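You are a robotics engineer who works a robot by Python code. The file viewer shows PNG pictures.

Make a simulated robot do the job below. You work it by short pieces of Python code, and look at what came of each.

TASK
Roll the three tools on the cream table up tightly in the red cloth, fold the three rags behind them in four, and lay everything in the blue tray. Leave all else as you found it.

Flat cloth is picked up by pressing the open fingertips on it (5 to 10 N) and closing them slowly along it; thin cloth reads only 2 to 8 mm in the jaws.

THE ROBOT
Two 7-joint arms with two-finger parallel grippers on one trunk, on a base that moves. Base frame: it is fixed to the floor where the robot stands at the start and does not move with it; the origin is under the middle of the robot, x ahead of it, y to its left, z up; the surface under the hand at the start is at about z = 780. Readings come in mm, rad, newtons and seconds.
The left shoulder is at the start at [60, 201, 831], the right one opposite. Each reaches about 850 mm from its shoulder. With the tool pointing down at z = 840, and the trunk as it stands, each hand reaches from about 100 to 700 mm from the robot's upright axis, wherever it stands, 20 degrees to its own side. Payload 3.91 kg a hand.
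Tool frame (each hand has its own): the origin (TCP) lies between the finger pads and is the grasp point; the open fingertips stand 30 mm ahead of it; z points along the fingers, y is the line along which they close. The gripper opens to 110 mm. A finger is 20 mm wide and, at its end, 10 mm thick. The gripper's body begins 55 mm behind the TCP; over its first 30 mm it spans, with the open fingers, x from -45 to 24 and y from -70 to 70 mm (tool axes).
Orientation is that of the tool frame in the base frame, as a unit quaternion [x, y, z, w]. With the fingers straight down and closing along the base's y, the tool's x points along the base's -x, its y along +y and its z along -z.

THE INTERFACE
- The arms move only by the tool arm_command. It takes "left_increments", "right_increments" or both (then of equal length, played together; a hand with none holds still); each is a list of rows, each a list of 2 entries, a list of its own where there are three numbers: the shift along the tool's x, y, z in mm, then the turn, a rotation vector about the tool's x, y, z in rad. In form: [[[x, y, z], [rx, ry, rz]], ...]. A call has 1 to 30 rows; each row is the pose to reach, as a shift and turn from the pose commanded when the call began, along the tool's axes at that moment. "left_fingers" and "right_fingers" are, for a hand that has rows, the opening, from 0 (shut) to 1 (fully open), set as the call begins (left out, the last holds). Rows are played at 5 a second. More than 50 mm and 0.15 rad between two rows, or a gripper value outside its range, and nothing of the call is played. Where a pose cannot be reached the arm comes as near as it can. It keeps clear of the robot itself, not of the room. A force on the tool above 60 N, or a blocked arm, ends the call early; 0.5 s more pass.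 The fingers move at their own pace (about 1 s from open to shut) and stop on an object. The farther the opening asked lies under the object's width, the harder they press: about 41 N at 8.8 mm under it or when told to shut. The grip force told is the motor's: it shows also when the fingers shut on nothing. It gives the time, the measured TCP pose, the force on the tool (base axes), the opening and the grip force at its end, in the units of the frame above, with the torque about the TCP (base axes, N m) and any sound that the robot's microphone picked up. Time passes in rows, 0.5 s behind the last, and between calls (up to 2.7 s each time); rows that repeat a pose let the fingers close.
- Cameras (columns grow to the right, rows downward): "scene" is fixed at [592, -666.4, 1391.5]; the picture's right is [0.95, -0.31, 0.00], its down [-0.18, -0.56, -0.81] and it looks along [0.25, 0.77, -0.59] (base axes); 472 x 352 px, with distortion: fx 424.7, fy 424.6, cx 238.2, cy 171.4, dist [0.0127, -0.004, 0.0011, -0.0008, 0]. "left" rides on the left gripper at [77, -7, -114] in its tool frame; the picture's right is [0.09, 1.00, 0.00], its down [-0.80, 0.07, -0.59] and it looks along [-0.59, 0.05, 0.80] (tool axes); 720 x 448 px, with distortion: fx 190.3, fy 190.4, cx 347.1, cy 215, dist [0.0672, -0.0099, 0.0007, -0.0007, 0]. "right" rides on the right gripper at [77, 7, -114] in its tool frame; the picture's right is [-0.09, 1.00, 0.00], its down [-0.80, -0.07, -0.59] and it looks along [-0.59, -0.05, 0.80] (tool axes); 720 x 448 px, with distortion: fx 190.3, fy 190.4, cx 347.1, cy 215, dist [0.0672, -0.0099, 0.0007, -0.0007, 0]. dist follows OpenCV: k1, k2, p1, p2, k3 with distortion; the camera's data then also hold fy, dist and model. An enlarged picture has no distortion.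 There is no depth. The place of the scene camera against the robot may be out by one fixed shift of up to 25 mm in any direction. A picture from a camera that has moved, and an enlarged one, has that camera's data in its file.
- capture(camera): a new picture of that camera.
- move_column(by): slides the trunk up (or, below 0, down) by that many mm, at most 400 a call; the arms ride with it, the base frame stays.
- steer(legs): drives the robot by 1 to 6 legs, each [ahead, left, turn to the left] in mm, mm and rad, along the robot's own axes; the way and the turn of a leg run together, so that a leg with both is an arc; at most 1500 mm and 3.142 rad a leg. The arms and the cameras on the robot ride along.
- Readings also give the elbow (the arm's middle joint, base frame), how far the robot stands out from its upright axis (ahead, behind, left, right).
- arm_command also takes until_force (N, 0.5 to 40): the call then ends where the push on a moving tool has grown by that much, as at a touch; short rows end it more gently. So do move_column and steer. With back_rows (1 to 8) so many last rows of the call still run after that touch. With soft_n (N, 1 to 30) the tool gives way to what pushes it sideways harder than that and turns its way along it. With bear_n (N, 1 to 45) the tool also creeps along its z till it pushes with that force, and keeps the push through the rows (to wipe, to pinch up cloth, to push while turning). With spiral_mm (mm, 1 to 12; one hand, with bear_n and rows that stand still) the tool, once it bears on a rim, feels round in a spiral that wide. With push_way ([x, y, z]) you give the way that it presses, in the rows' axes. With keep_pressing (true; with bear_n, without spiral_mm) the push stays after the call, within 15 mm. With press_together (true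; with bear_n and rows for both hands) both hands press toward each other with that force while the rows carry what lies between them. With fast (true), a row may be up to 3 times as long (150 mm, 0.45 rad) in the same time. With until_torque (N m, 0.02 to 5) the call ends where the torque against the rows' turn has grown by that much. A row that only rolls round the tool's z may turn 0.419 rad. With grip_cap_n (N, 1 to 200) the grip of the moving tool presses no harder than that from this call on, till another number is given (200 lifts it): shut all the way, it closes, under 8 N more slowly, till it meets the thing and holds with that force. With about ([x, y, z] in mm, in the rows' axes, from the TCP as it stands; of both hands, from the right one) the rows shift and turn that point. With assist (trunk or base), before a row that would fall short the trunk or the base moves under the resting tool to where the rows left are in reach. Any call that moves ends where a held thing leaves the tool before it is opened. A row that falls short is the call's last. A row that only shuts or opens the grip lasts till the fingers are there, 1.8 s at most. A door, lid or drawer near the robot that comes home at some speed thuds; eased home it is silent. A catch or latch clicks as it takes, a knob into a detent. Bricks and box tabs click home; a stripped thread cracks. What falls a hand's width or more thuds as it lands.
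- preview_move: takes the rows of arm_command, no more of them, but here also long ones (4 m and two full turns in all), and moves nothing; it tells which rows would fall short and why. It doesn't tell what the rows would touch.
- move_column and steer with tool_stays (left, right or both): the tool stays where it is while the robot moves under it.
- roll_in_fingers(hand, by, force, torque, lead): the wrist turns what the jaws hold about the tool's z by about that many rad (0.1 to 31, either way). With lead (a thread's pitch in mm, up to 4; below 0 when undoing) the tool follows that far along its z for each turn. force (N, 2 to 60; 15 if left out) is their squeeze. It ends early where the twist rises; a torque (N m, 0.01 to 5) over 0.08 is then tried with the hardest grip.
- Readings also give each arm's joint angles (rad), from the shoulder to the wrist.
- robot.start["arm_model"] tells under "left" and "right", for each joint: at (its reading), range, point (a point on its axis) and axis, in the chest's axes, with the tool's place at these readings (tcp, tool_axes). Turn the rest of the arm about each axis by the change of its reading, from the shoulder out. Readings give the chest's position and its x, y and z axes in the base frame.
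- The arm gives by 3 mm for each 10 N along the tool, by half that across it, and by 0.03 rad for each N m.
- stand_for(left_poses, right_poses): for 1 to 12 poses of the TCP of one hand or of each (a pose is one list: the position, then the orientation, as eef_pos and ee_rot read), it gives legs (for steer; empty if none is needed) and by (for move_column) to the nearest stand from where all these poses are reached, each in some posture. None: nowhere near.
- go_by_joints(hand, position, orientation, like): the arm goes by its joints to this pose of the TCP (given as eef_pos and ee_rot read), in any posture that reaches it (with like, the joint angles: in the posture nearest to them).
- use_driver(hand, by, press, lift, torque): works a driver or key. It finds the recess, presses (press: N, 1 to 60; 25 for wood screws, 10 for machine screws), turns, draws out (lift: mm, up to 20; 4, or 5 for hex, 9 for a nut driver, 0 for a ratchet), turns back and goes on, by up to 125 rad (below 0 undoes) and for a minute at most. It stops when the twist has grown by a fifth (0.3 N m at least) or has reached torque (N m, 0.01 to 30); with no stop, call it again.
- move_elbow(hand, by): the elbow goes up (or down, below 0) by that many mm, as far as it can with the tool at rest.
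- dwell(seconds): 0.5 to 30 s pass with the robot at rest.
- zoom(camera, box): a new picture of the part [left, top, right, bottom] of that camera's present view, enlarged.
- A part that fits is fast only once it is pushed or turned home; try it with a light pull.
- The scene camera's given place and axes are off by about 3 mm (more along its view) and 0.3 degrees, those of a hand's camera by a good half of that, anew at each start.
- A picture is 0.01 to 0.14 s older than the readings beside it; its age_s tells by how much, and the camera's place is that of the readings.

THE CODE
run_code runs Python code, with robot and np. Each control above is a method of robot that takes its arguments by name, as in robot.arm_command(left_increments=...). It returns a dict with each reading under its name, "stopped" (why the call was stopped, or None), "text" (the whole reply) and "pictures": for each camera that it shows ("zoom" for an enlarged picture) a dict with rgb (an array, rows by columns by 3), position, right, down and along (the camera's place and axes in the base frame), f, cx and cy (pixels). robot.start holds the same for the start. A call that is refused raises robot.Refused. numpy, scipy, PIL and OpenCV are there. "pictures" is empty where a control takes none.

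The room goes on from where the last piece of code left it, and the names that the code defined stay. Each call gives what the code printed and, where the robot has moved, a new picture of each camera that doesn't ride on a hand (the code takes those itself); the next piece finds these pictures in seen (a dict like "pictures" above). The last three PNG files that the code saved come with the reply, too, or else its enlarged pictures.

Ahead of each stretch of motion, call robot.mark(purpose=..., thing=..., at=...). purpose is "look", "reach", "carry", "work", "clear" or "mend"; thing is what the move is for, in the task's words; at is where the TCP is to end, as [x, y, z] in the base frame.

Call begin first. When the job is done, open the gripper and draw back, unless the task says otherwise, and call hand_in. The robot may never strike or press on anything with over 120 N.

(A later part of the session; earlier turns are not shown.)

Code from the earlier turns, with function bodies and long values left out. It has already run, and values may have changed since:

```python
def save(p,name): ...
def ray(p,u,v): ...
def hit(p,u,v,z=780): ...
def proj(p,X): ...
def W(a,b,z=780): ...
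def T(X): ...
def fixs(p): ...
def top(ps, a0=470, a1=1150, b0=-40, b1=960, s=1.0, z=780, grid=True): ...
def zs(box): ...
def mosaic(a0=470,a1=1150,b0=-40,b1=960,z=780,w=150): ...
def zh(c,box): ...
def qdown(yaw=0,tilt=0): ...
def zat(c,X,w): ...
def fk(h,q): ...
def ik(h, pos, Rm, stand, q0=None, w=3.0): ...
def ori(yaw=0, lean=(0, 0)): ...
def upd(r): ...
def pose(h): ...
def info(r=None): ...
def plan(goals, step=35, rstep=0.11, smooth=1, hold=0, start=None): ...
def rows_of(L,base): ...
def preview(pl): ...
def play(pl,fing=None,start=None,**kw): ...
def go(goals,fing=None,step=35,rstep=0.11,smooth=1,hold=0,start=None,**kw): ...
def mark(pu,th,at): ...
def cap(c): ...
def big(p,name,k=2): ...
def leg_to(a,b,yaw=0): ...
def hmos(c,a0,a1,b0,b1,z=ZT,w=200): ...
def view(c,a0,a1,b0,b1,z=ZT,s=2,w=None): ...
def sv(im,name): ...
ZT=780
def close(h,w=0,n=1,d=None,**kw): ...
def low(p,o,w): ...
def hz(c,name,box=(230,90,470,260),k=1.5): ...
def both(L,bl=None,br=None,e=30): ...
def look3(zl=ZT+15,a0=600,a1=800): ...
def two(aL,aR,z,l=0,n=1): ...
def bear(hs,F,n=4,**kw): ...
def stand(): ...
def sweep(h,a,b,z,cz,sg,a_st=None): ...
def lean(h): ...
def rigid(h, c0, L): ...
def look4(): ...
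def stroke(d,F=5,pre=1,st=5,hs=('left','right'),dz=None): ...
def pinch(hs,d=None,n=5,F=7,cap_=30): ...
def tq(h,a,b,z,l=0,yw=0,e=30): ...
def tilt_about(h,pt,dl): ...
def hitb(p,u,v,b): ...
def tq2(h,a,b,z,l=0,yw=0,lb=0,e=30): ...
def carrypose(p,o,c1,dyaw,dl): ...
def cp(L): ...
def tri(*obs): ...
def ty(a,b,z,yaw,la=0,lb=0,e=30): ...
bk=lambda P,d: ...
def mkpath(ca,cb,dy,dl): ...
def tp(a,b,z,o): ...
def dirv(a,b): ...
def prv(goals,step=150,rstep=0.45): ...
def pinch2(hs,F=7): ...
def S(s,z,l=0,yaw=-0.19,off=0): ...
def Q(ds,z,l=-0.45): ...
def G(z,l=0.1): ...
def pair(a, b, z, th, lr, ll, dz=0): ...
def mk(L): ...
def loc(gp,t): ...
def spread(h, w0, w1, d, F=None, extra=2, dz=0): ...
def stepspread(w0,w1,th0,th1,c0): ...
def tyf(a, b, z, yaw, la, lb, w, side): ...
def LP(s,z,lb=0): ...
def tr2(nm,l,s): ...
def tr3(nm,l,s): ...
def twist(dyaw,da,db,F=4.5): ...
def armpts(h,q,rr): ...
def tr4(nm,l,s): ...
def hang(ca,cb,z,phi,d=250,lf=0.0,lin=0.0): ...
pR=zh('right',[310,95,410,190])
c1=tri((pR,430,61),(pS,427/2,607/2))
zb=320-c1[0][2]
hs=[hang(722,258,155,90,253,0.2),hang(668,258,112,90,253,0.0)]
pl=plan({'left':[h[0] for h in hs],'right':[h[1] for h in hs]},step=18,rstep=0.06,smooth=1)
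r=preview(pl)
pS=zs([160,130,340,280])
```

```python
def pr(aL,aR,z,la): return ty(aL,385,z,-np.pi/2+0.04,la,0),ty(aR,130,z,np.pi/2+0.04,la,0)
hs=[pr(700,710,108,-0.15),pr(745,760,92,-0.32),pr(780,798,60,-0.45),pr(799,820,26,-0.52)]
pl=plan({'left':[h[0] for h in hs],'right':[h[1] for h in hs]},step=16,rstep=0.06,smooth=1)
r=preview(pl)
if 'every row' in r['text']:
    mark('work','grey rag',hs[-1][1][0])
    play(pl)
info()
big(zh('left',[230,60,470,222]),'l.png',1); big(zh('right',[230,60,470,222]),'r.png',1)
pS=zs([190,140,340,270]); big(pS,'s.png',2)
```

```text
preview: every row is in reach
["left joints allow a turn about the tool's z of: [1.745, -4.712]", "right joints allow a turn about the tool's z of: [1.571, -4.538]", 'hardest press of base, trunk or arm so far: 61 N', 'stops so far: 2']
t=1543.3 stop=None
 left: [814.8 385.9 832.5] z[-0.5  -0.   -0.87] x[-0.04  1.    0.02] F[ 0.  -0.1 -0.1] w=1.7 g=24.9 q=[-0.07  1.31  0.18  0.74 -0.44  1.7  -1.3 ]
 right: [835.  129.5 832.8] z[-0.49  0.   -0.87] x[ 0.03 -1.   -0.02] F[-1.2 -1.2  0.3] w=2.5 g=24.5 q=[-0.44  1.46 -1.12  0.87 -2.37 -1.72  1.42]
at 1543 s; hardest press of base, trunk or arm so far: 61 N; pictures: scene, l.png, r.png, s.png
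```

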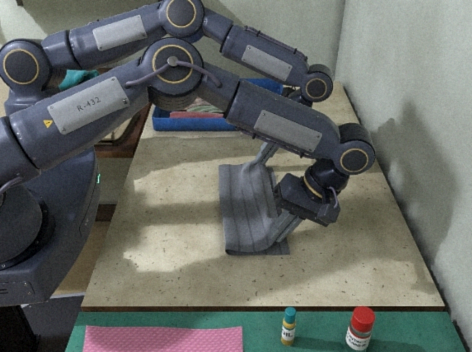

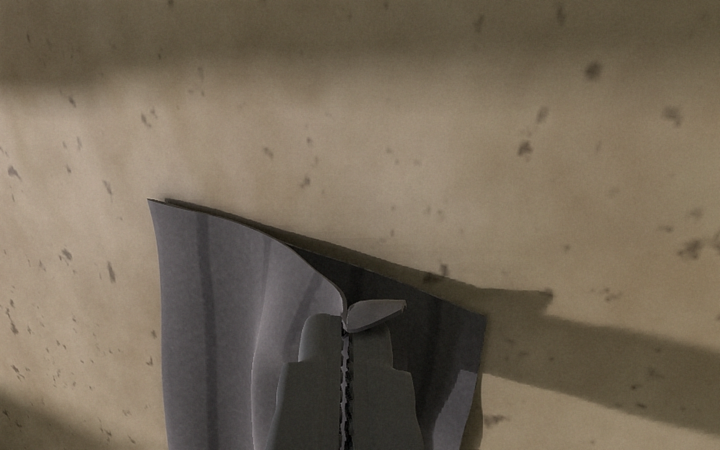

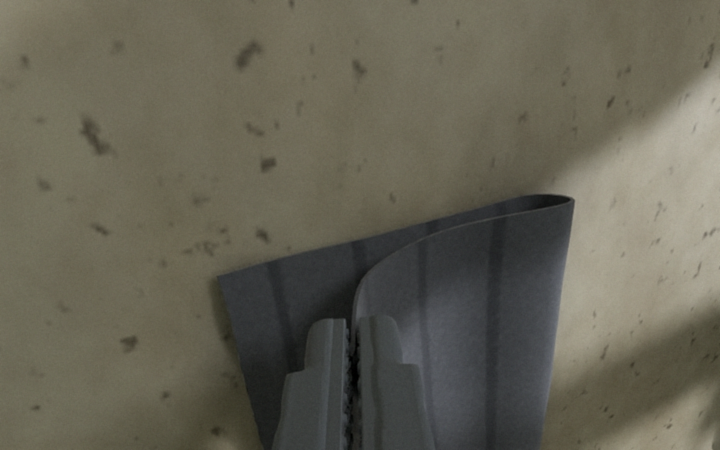

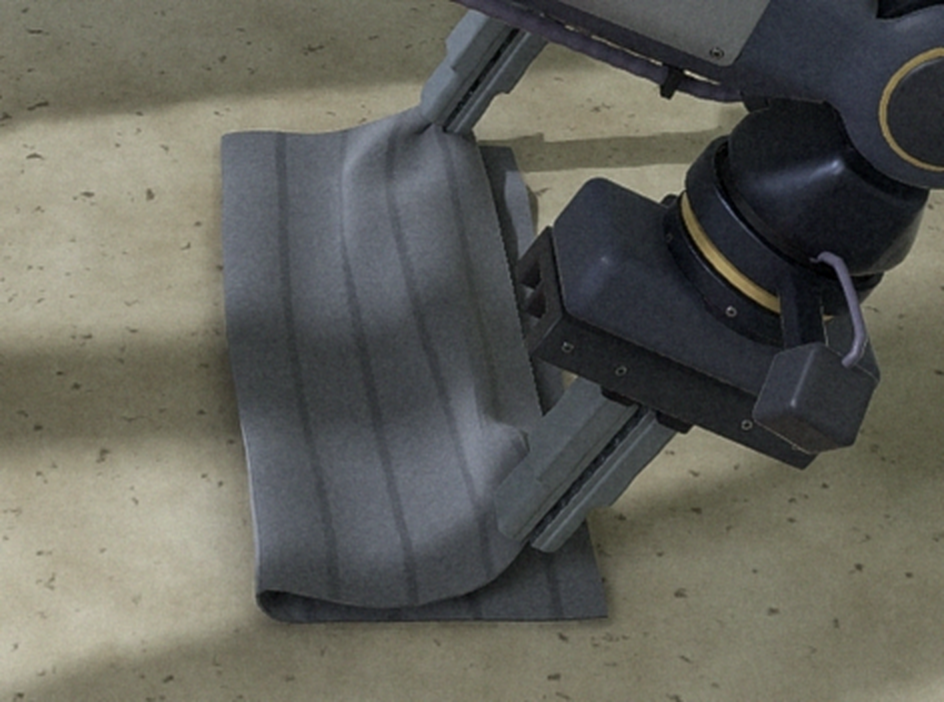

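```python
h=pr(806,826,13,-0.55)
go({'left':[h[0]],'right':[h[1]]},step=8,smooth=0)
hs=[pr(808,828,13,-0.55),pr(835,853,15,-0.52),pr(848,866,45,-0.42)]
mark('clear','grey rag',hs[-1][1][0])
pl=plan({'left':[hs[0][0]+(3,),hs[1][0],hs[2][0]],'right':[hs[0][1]+(3,),hs[1][1],hs[2][1]]},step=12,rstep=0.06,smooth=0)
r=preview(pl)
play(pl,fing={'left':20,'right':20})
info()
big(zh('left',[200,60,440,222]),'l.png',1); big(zh('right',[260,60,500,222]),'r.png',1)
pS=zs([190,140,340,270]); big(pS,'s.png',2)
```

```text
["left joints allow a turn about the tool's z of: [1.745, -4.538]", "right joints allow a turn about the tool's z of: [1.571, -4.538]", 'hardest press of base, trunk or arm so far: 61 N', 'stops so far: 2']
preview: every row is in reach
["left joints allow a turn about the tool's z of: [1.571, -4.538]", "right joints allow a turn about the tool's z of: [1.571, -4.538]", 'hardest press of base, trunk or arm so far: 61 N', 'stops so far: 2']
t=1547.2 stop=None
 left: [860.5 385.  852.6] z[-0.41 -0.   -0.91] x[-0.03  1.    0.01] F[ 0.3 -0.2 -0.4] w=19.5 g=0.1 q=[-0.11  1.4   0.17  0.45 -0.46  1.79 -1.38]
 right: [879.6 129.7 852.5] z[-0.41 -0.   -0.91] x[ 0.04 -1.   -0.02] F[-0.8 -1.1  0.2] w=19.5 g=0.0 q=[-0.36  1.46 -1.14  0.65 -2.35 -1.76  1.48]
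at 1547 s; hardest press of base, trunk or arm so far: 61 N; pictures: scene, l.png, r.png, s.png
```

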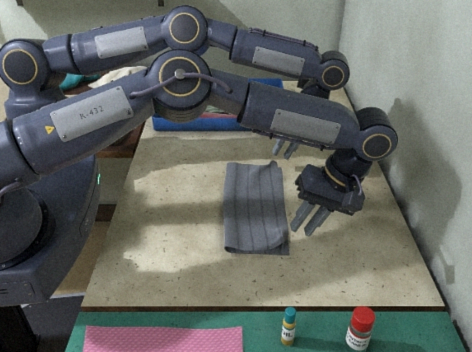

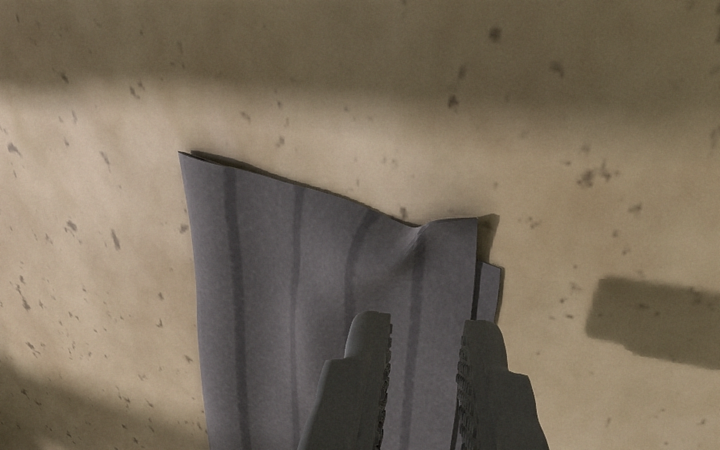

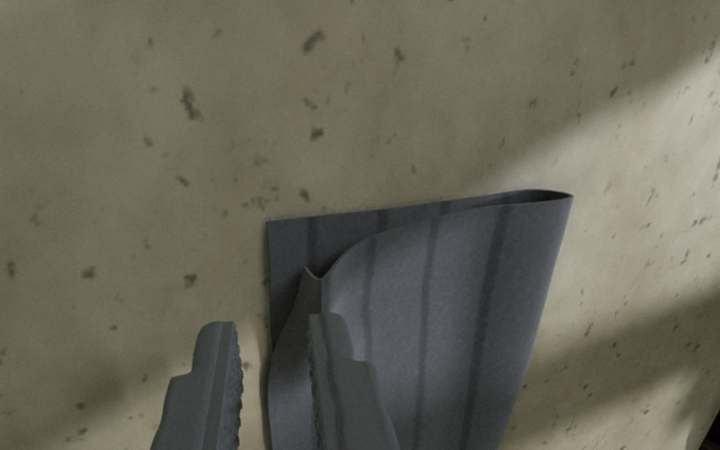

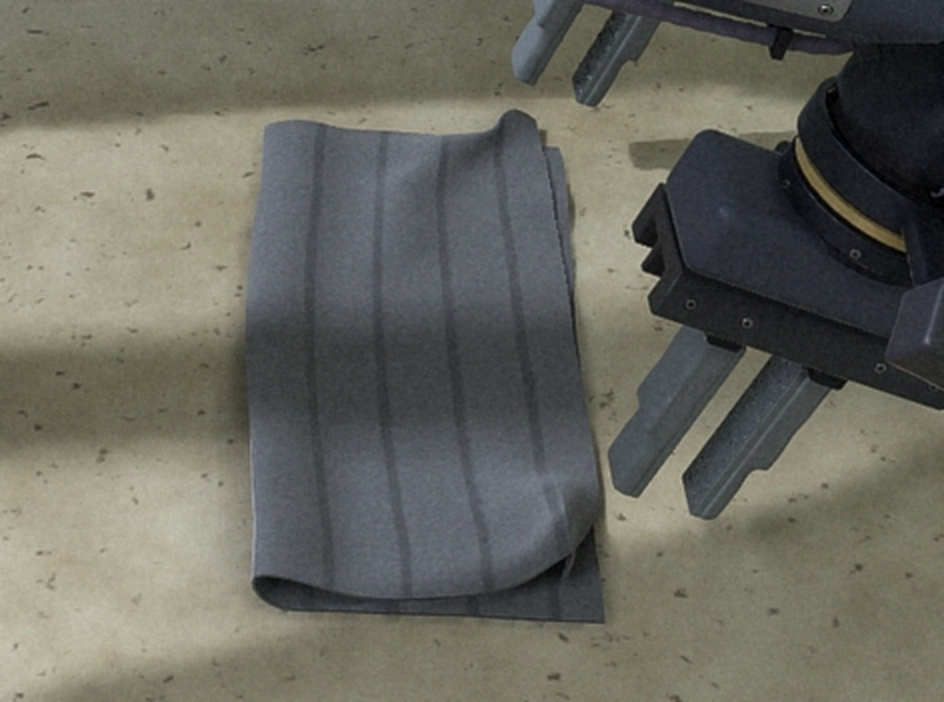

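```python
sv(view('scene',670,880,80,440,z=ZT+4,s=2.5),'top.png')
pR=zh('right',[320,110,420,190]); big(pR,'r.png',2)
pS=zs([255,220,305,260]); big(pS,'s.png',2)
```

```text
at 1547 s; hardest press of base, trunk or arm so far: 61 N; pictures: top.png, r.png, s.png
```

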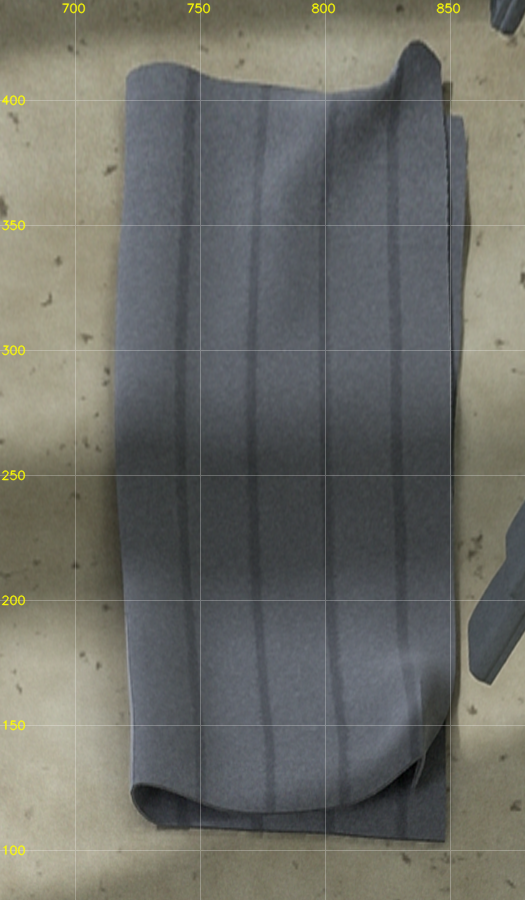

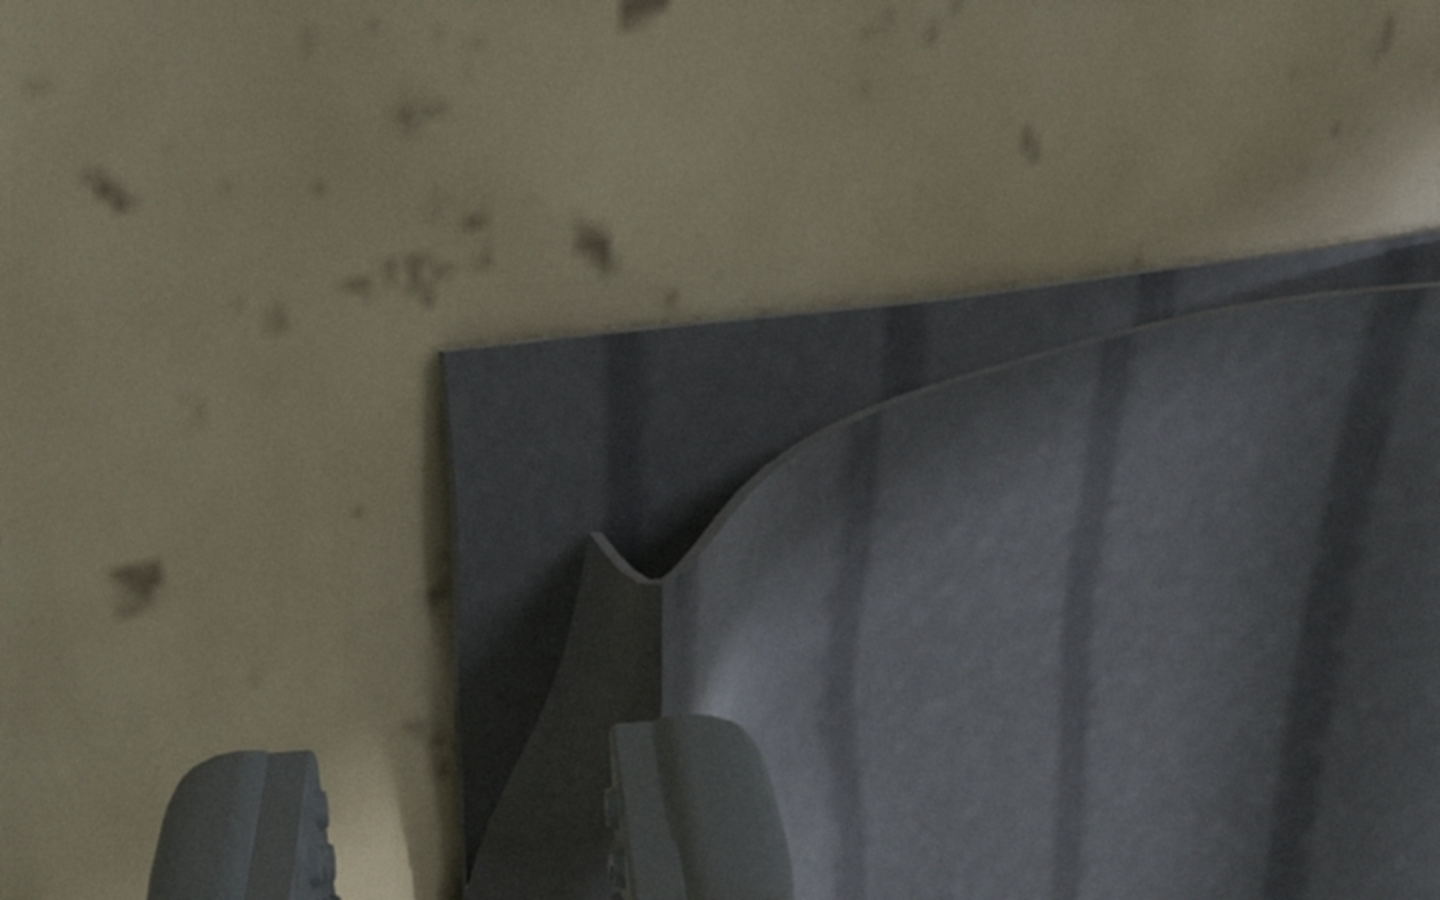

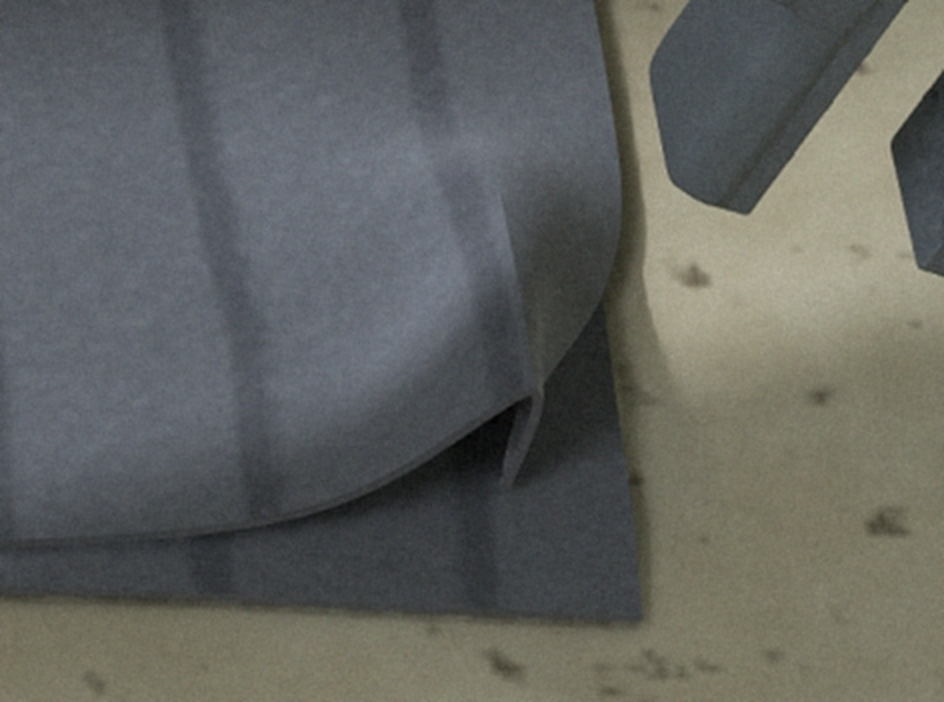

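```python
gL=[ty(835,420,100,-1.2,-0.2,0),ty(780,520,140,-0.6,0,-0.05),ty(750,575,150,-0.06,0.05,-0.08)]
gR=[ty(855,170,90,1.9,-0.2,0),ty(810,300,85,2.6,0,0),ty(786,384,35,np.pi-0.06,0.03,-0.06)]
pl=plan({'left':gL,'right':gR},step=30,rstep=0.12,smooth=1)
r=preview(pl)
if 'every row' in r['text']:
    mark('reach','grey rag',gR[-1][0])
    r=play(pl,fing={'right':46,'left':46})
info(); print(armpts('left',r['left_joint angles'],r)[[3,5]].round())
sv(view('right',690,880,320,450,z=ZT+5,s=4),'r.png')
pS=zs([190,130,340,270]); big(pS,'s.png',2)
```

```text
preview: every row is in reach
["left joints allow a turn about the tool's z of: [3.142, -3.84]", "right joints allow a turn about the tool's z of: [2.618, -3.665]", 'hardest press of base, trunk or arm so far: 61 N', 'stops so far: 2']
t=1551.8 stop=None
 left: [747.1 578.1 959.3] z[ 0.05 -0.08 -1.  ] x[-1.    0.05 -0.06] F[-0.2  0.3 -0.1] w=45.6 g=0.0 q=[ 0.14  0.52 -0.05  1.47 -0.26  1.07 -0.26]
 right: [784.6 386.8 844. ] z[ 0.03 -0.06 -1.  ] x[ 1.   -0.06  0.03] F[0.4 1.3 1.4] w=45.6 g=0.1 q=[-0.99  1.48 -0.94  0.98 -2.48 -1.19  0.5 ]
[[ 459.  551. 1305.]
 [ 735.  594. 1164.]]
at 1552 s; hardest press of base, trunk or arm so far: 61 N; pictures: scene, r.png, s.png
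```

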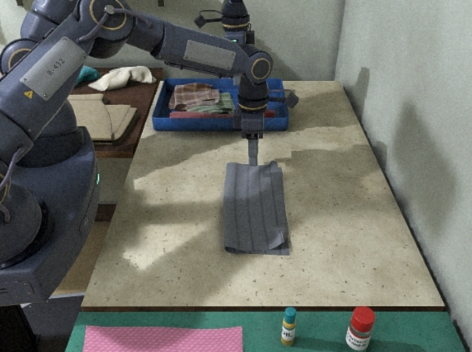

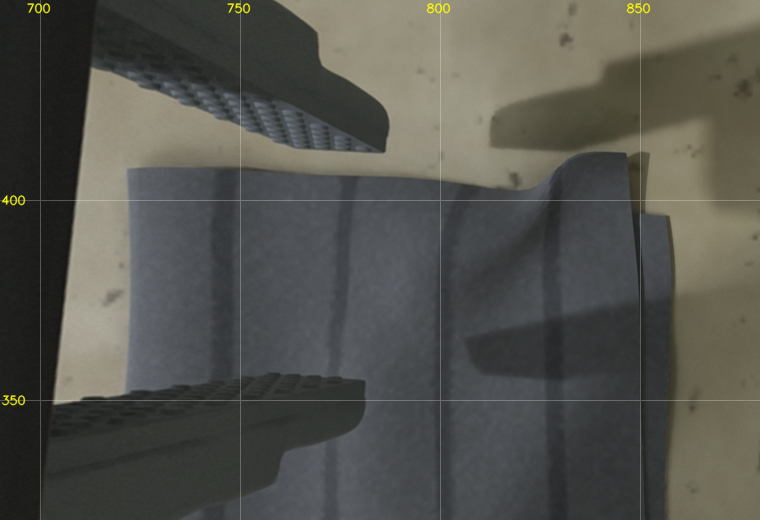

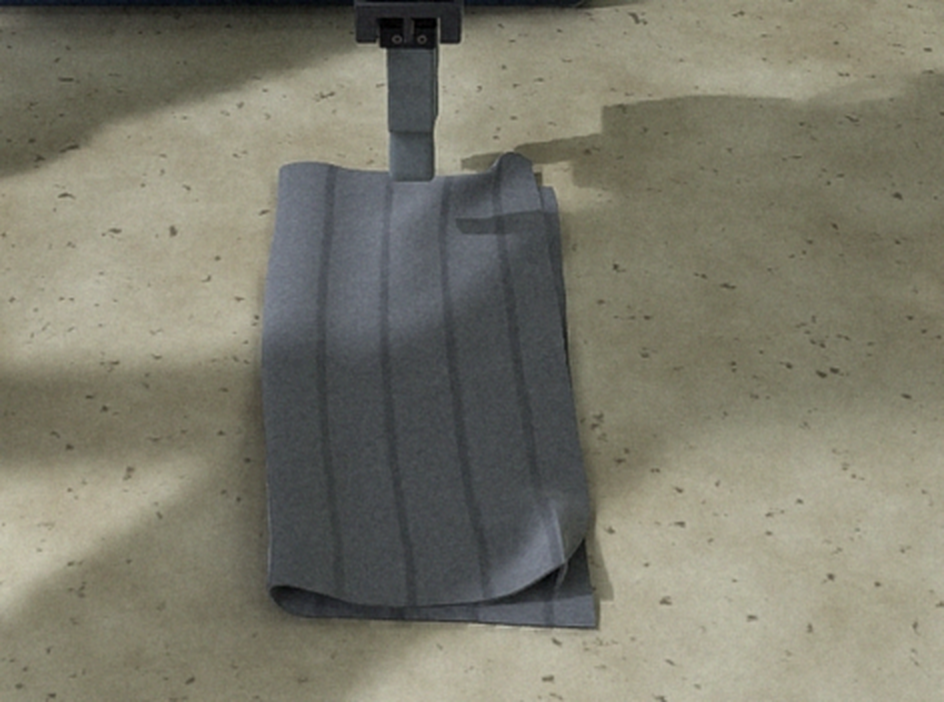

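```python
g=ty(791,386,6,np.pi-0.06,0.0,-0.06)
mark('reach','grey rag',g[0])
go({'right':[g]},step=12,smooth=0)
pinch2(['right'],F=7)
info()
big(zh('right',[260,110,440,222]),'r.png',1)
pS=zs([210,130,310,210]); big(pS,'s.png',2)
```

```text
["right joints allow a turn about the tool's z of: [2.618, -3.665]", 'hardest press of base, trunk or arm so far: 61 N', 'stops so far: 2']
t=1557.3 stop=None
 left: [747.2 578.  959.5] z[ 0.05 -0.08 -1.  ] x[-1.    0.05 -0.06] F[-0.1  0.1 -0.1] w=45.6 g=0.1 q=[ 0.14  0.52 -0.05  1.47 -0.26  1.07 -0.26]
 right: [791.7 387.3 812.2] z[ 0.01 -0.07 -1.  ] x[ 1.   -0.06  0.01] F[1.2 1.  7.6] w=2.5 g=25.2 q=[-0.93  1.54 -0.93  0.92 -2.46 -1.19  0.51]
at 1557 s; hardest press of base, trunk or arm so far: 61 N; pictures: scene, r.png, s.png
```

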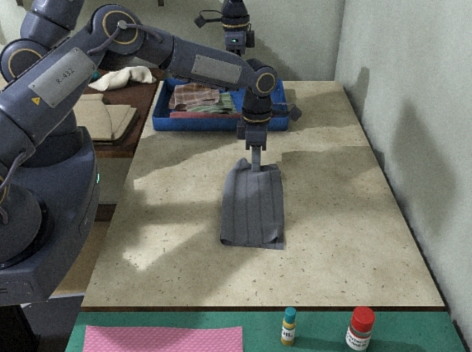

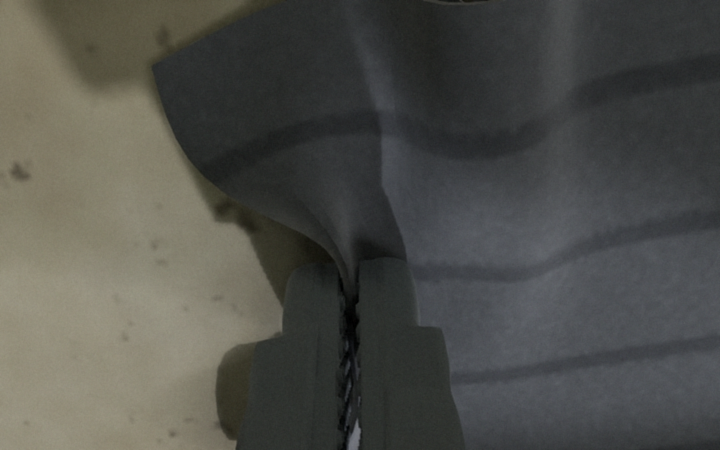

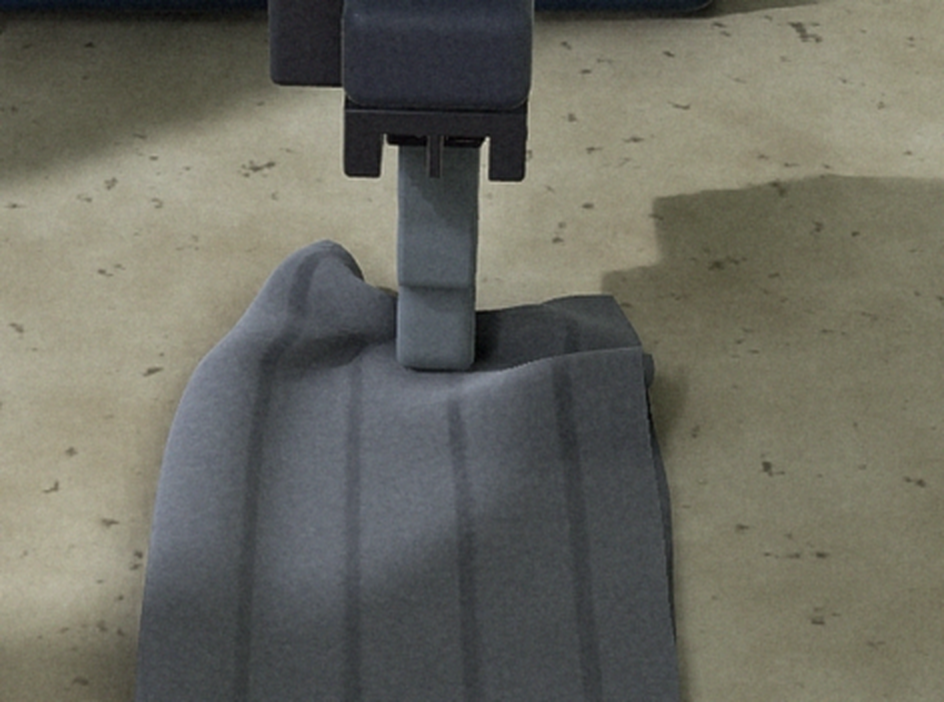

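```python
g=ty(791,376,42,np.pi-0.06,0.0,0.0)
mark('work','grey rag',ty(783,145,20,np.pi,0,0.55)[0])
go({'right':[g]},step=12,smooth=0)
info()
big(zh('right',[240,60,460,222]),'r.png',1)
pL=cap('left'); big(pL,'l.png',2)
pS=zs([210,120,310,200]); big(pS,'s.png',2)
```

```text
["right joints allow a turn about the tool's z of: [2.618, -3.491]", 'hardest press of base, trunk or arm so far: 61 N', 'stops so far: 2']
t=1558.5 stop=None
 left: [747.3 577.9 959.4] z[ 0.05 -0.08 -1.  ] x[-1.    0.05 -0.06] F[-0.1  0.1 -0.1] w=45.6 g=0.0 q=[ 0.14  0.52 -0.05  1.47 -0.26  1.07 -0.26]
 right: [790.8 375.1 850. ] z[-0.01  0.   -1.  ] x[ 1.   -0.05 -0.01] F[0.6 1.4 1.3] w=2.5 g=24.6 q=[-0.95  1.43 -0.92  1.02 -2.44 -1.18  0.42]
at 1559 s; hardest press of base, trunk or arm so far: 61 N; pictures: scene, r.png, l.png, s.png
```

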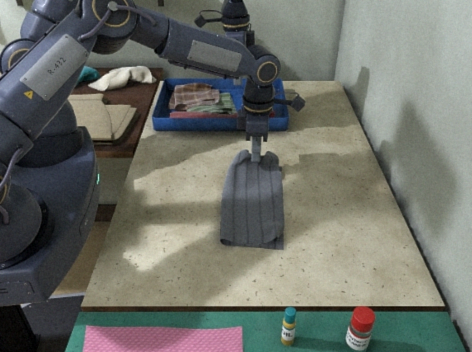

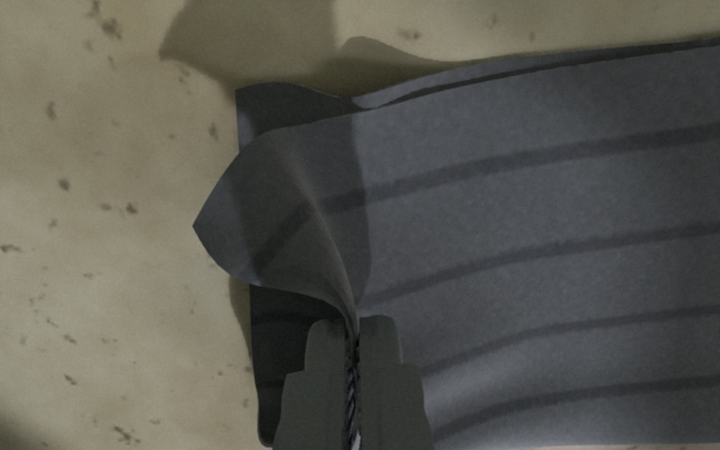

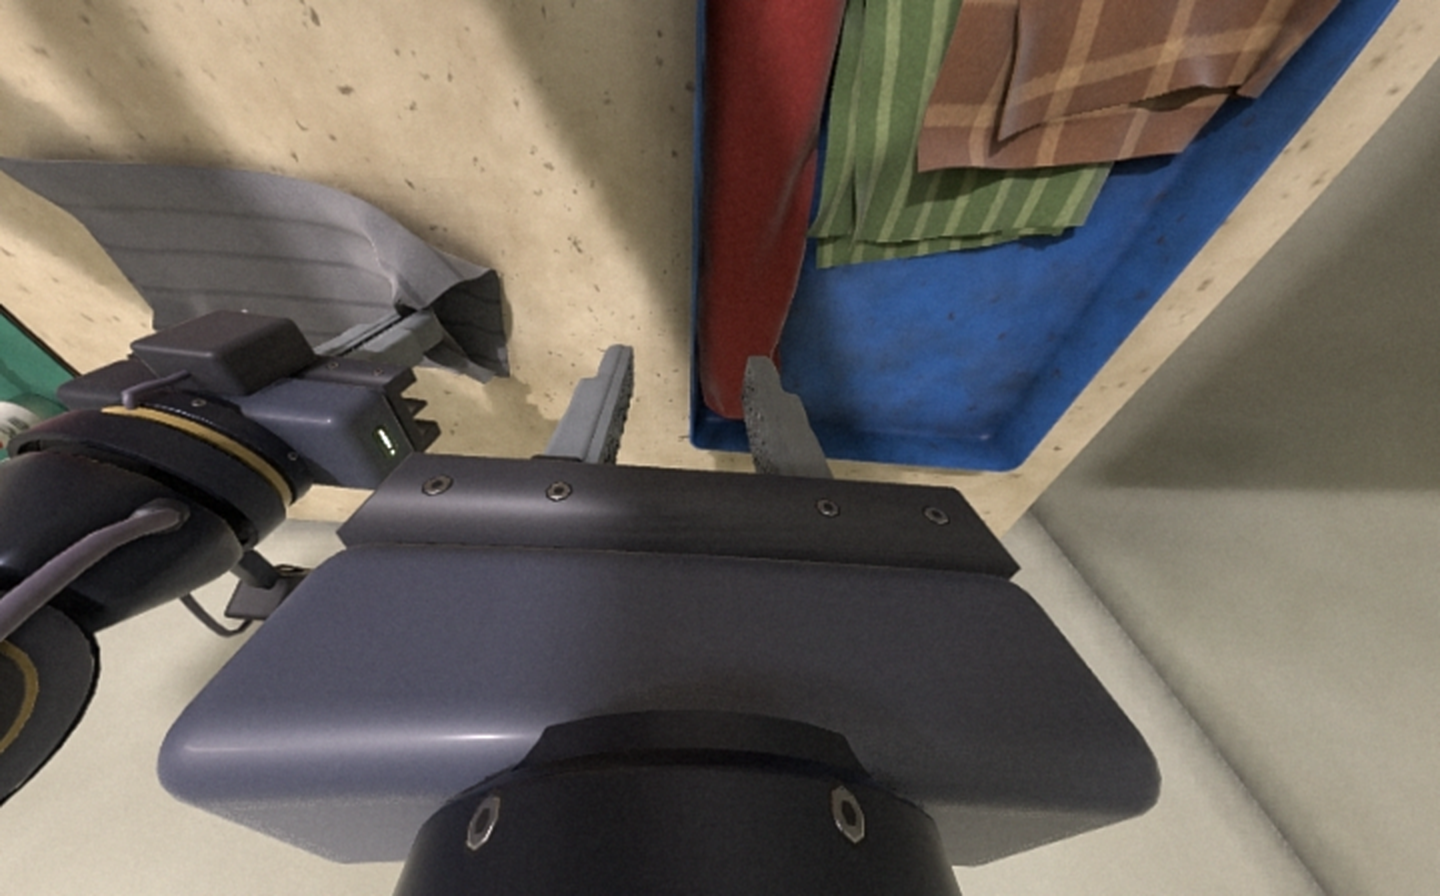

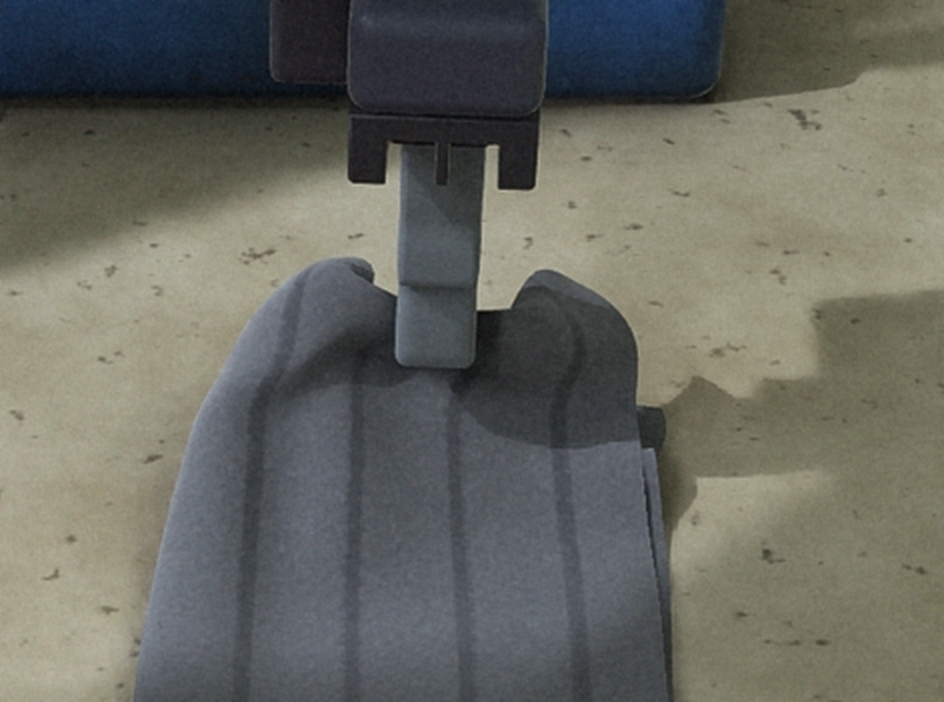

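```python
sv(view('right',700,880,340,450,z=ZT+2,s=5),'r.png')
pL=zh('left',[170,110,280,200]); big(pL,'l.png',2)
sv(view('left',690,880,340,450,z=ZT+2,s=5),'l2.png')
```

```text
at 1559 s; hardest press of base, trunk or arm so far: 61 N; pictures: r.png, l.png, l2.png
```

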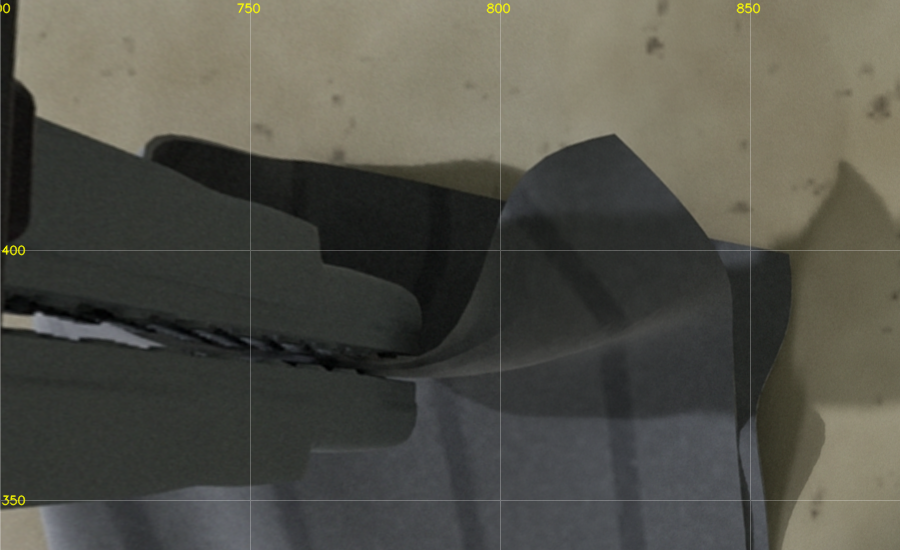

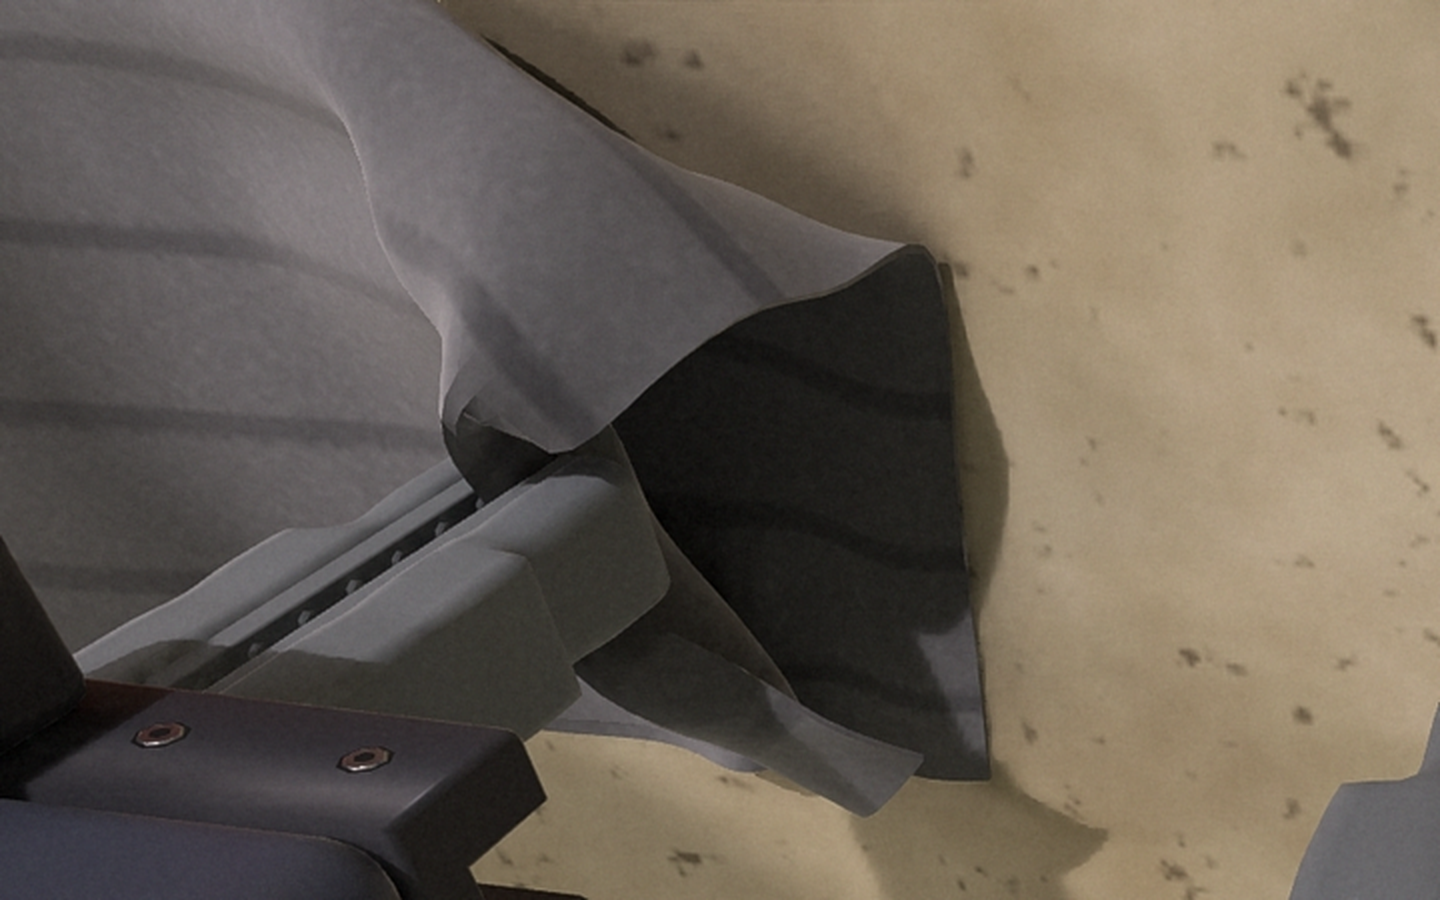

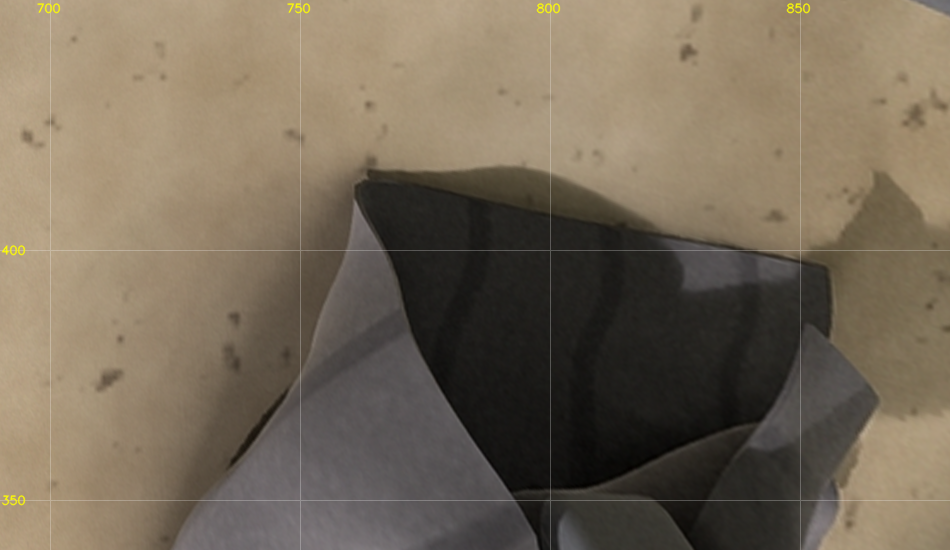

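```python
g=ty(792,384,7,np.pi-0.1,0.0,-0.01)
mark('mend','grey rag',g[0])
go({'right':[g]},step=12,smooth=0)
close('right',40,n=3)
info()
big(zh('right',[260,110,440,222]),'r0.png',1)
pL=zh('left',[170,110,280,200]); big(pL,'l.png',2)
sv(view('left',690,880,340,450,z=ZT+2,s=5),'l2.png')
```

```text
["right joints allow a turn about the tool's z of: [2.618, -3.665]", 'hardest press of base, trunk or arm so far: 61 N', 'stops so far: 2']
t=1561.0 stop=None
 left: [747.1 577.2 959.3] z[ 0.05 -0.08 -1.  ] x[-1.    0.05 -0.06] F[ 0.  -0.1 -0.1] w=45.6 g=0.0 q=[ 0.14  0.52 -0.05  1.48 -0.26  1.07 -0.26]
 right: [791.7 384.3 816.4] z[ 0.01 -0.01 -1.  ] x[ 1.   -0.1   0.01] F[0.7 1.3 1.6] w=40.5 g=0.0 q=[-0.94  1.51 -0.92  0.98 -2.42 -1.14  0.49]
at 1561 s; hardest press of base, trunk or arm so far: 61 N; pictures: scene, r0.png, l.png, l2.png
```

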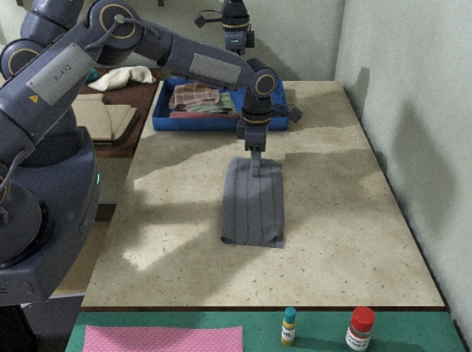

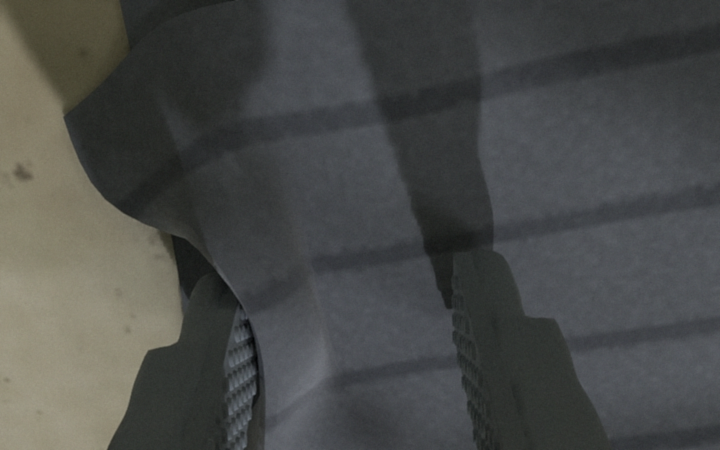

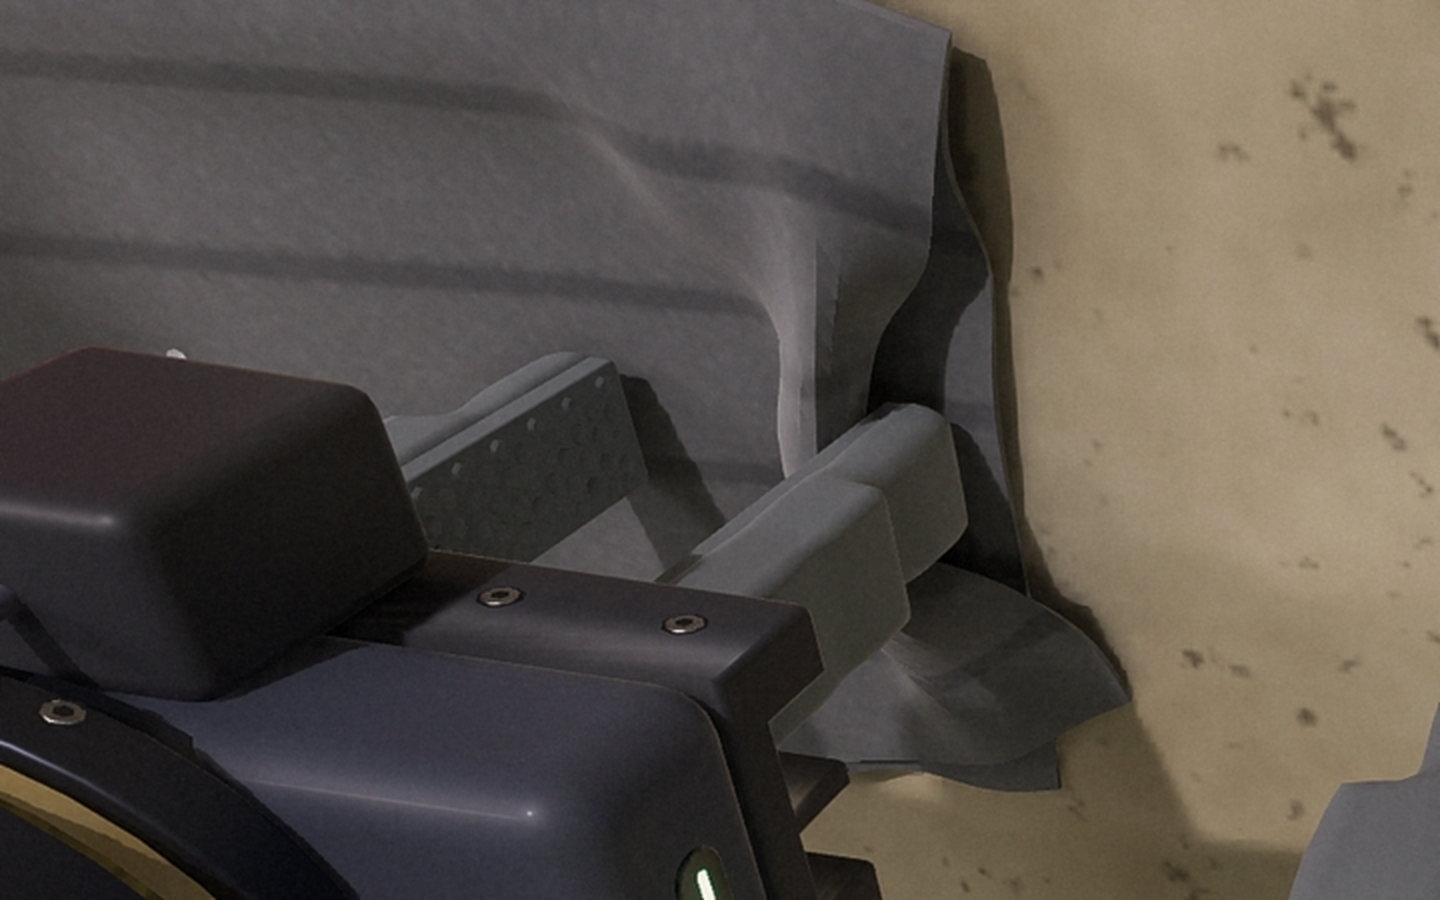

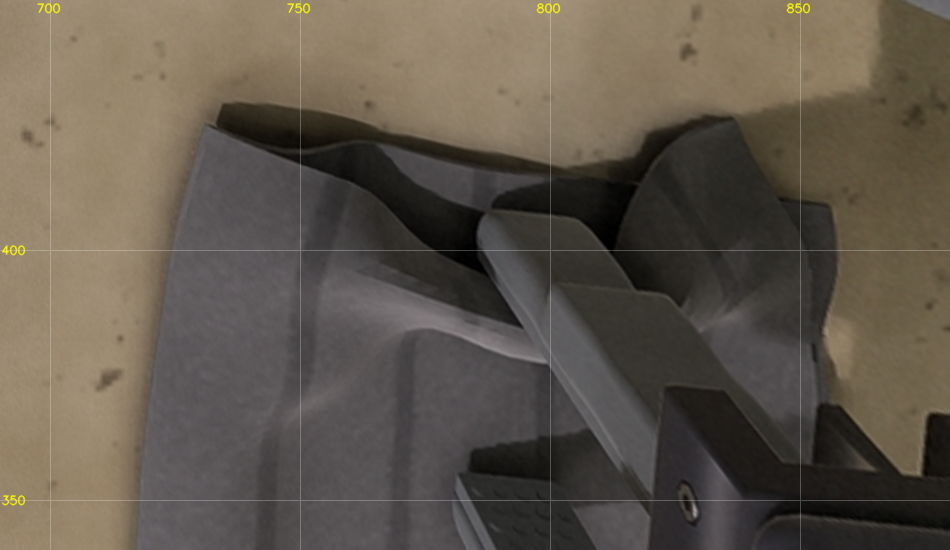

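```python
go({'right':[ty(792,388,4,np.pi-0.1,0.0,-0.015)]},step=12,smooth=0)
pinch2(['right'],F=7)
info()
g=ty(791,376,42,np.pi-0.08,0.0,0.0)
mark('work','grey rag',ty(783,155,20,np.pi,0,0.55)[0])
go({'right':[g]},step=12,smooth=0)
info()
big(zh('right',[240,60,460,222]),'r.png',1)
pL=zh('left',[170,110,280,200]); big(pL,'l.png',2)
pS=zs([200,130,330,270]); big(pS,'s.png',2)
```

```text
["right joints allow a turn about the tool's z of: [2.618, -3.665]", 'hardest press of base, trunk or arm so far: 61 N', 'stops so far: 2']
t=1566.5 stop=None
 left: [747.  577.3 959.3] z[ 0.05 -0.08 -1.  ] x[-1.    0.05 -0.06] F[-0.2 -0.1  0.1] w=45.6 g=0.1 q=[ 0.14  0.52 -0.05  1.48 -0.26  1.07 -0.26]
 right: [792.3 389.  812.1] z[ 0.   -0.01 -1.  ] x[ 0.99 -0.1   0.  ] F[0.5 2.3 6.2] w=2.5 g=24.6 q=[-0.93  1.52 -0.92  0.95 -2.42 -1.15  0.51]
["right joints allow a turn about the tool's z of: [2.618, -3.665]", 'hardest press of base, trunk or arm so far: 61 N', 'stops so far: 2']
t=1567.6 stop=None
 left: [747.  577.2 959.5] z[ 0.05 -0.08 -1.  ] x[-1.    0.05 -0.06] F[ 0.1 -0.3 -0.1] w=45.6 g=0.1 q=[ 0.14  0.52 -0.05  1.48 -0.26  1.07 -0.26]
 right: [791.  375.5 850. ] z[-0. -0. -1.] x[ 1.   -0.08 -0.  ] F[0.6 1.7 1.3] w=2.5 g=24.5 q=[-0.96  1.44 -0.94  1.02 -2.43 -1.19  0.45]
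at 1568 s; hardest press of base, trunk or arm so far: 61 N; pictures: scene, r.png, l.png, s.png
```

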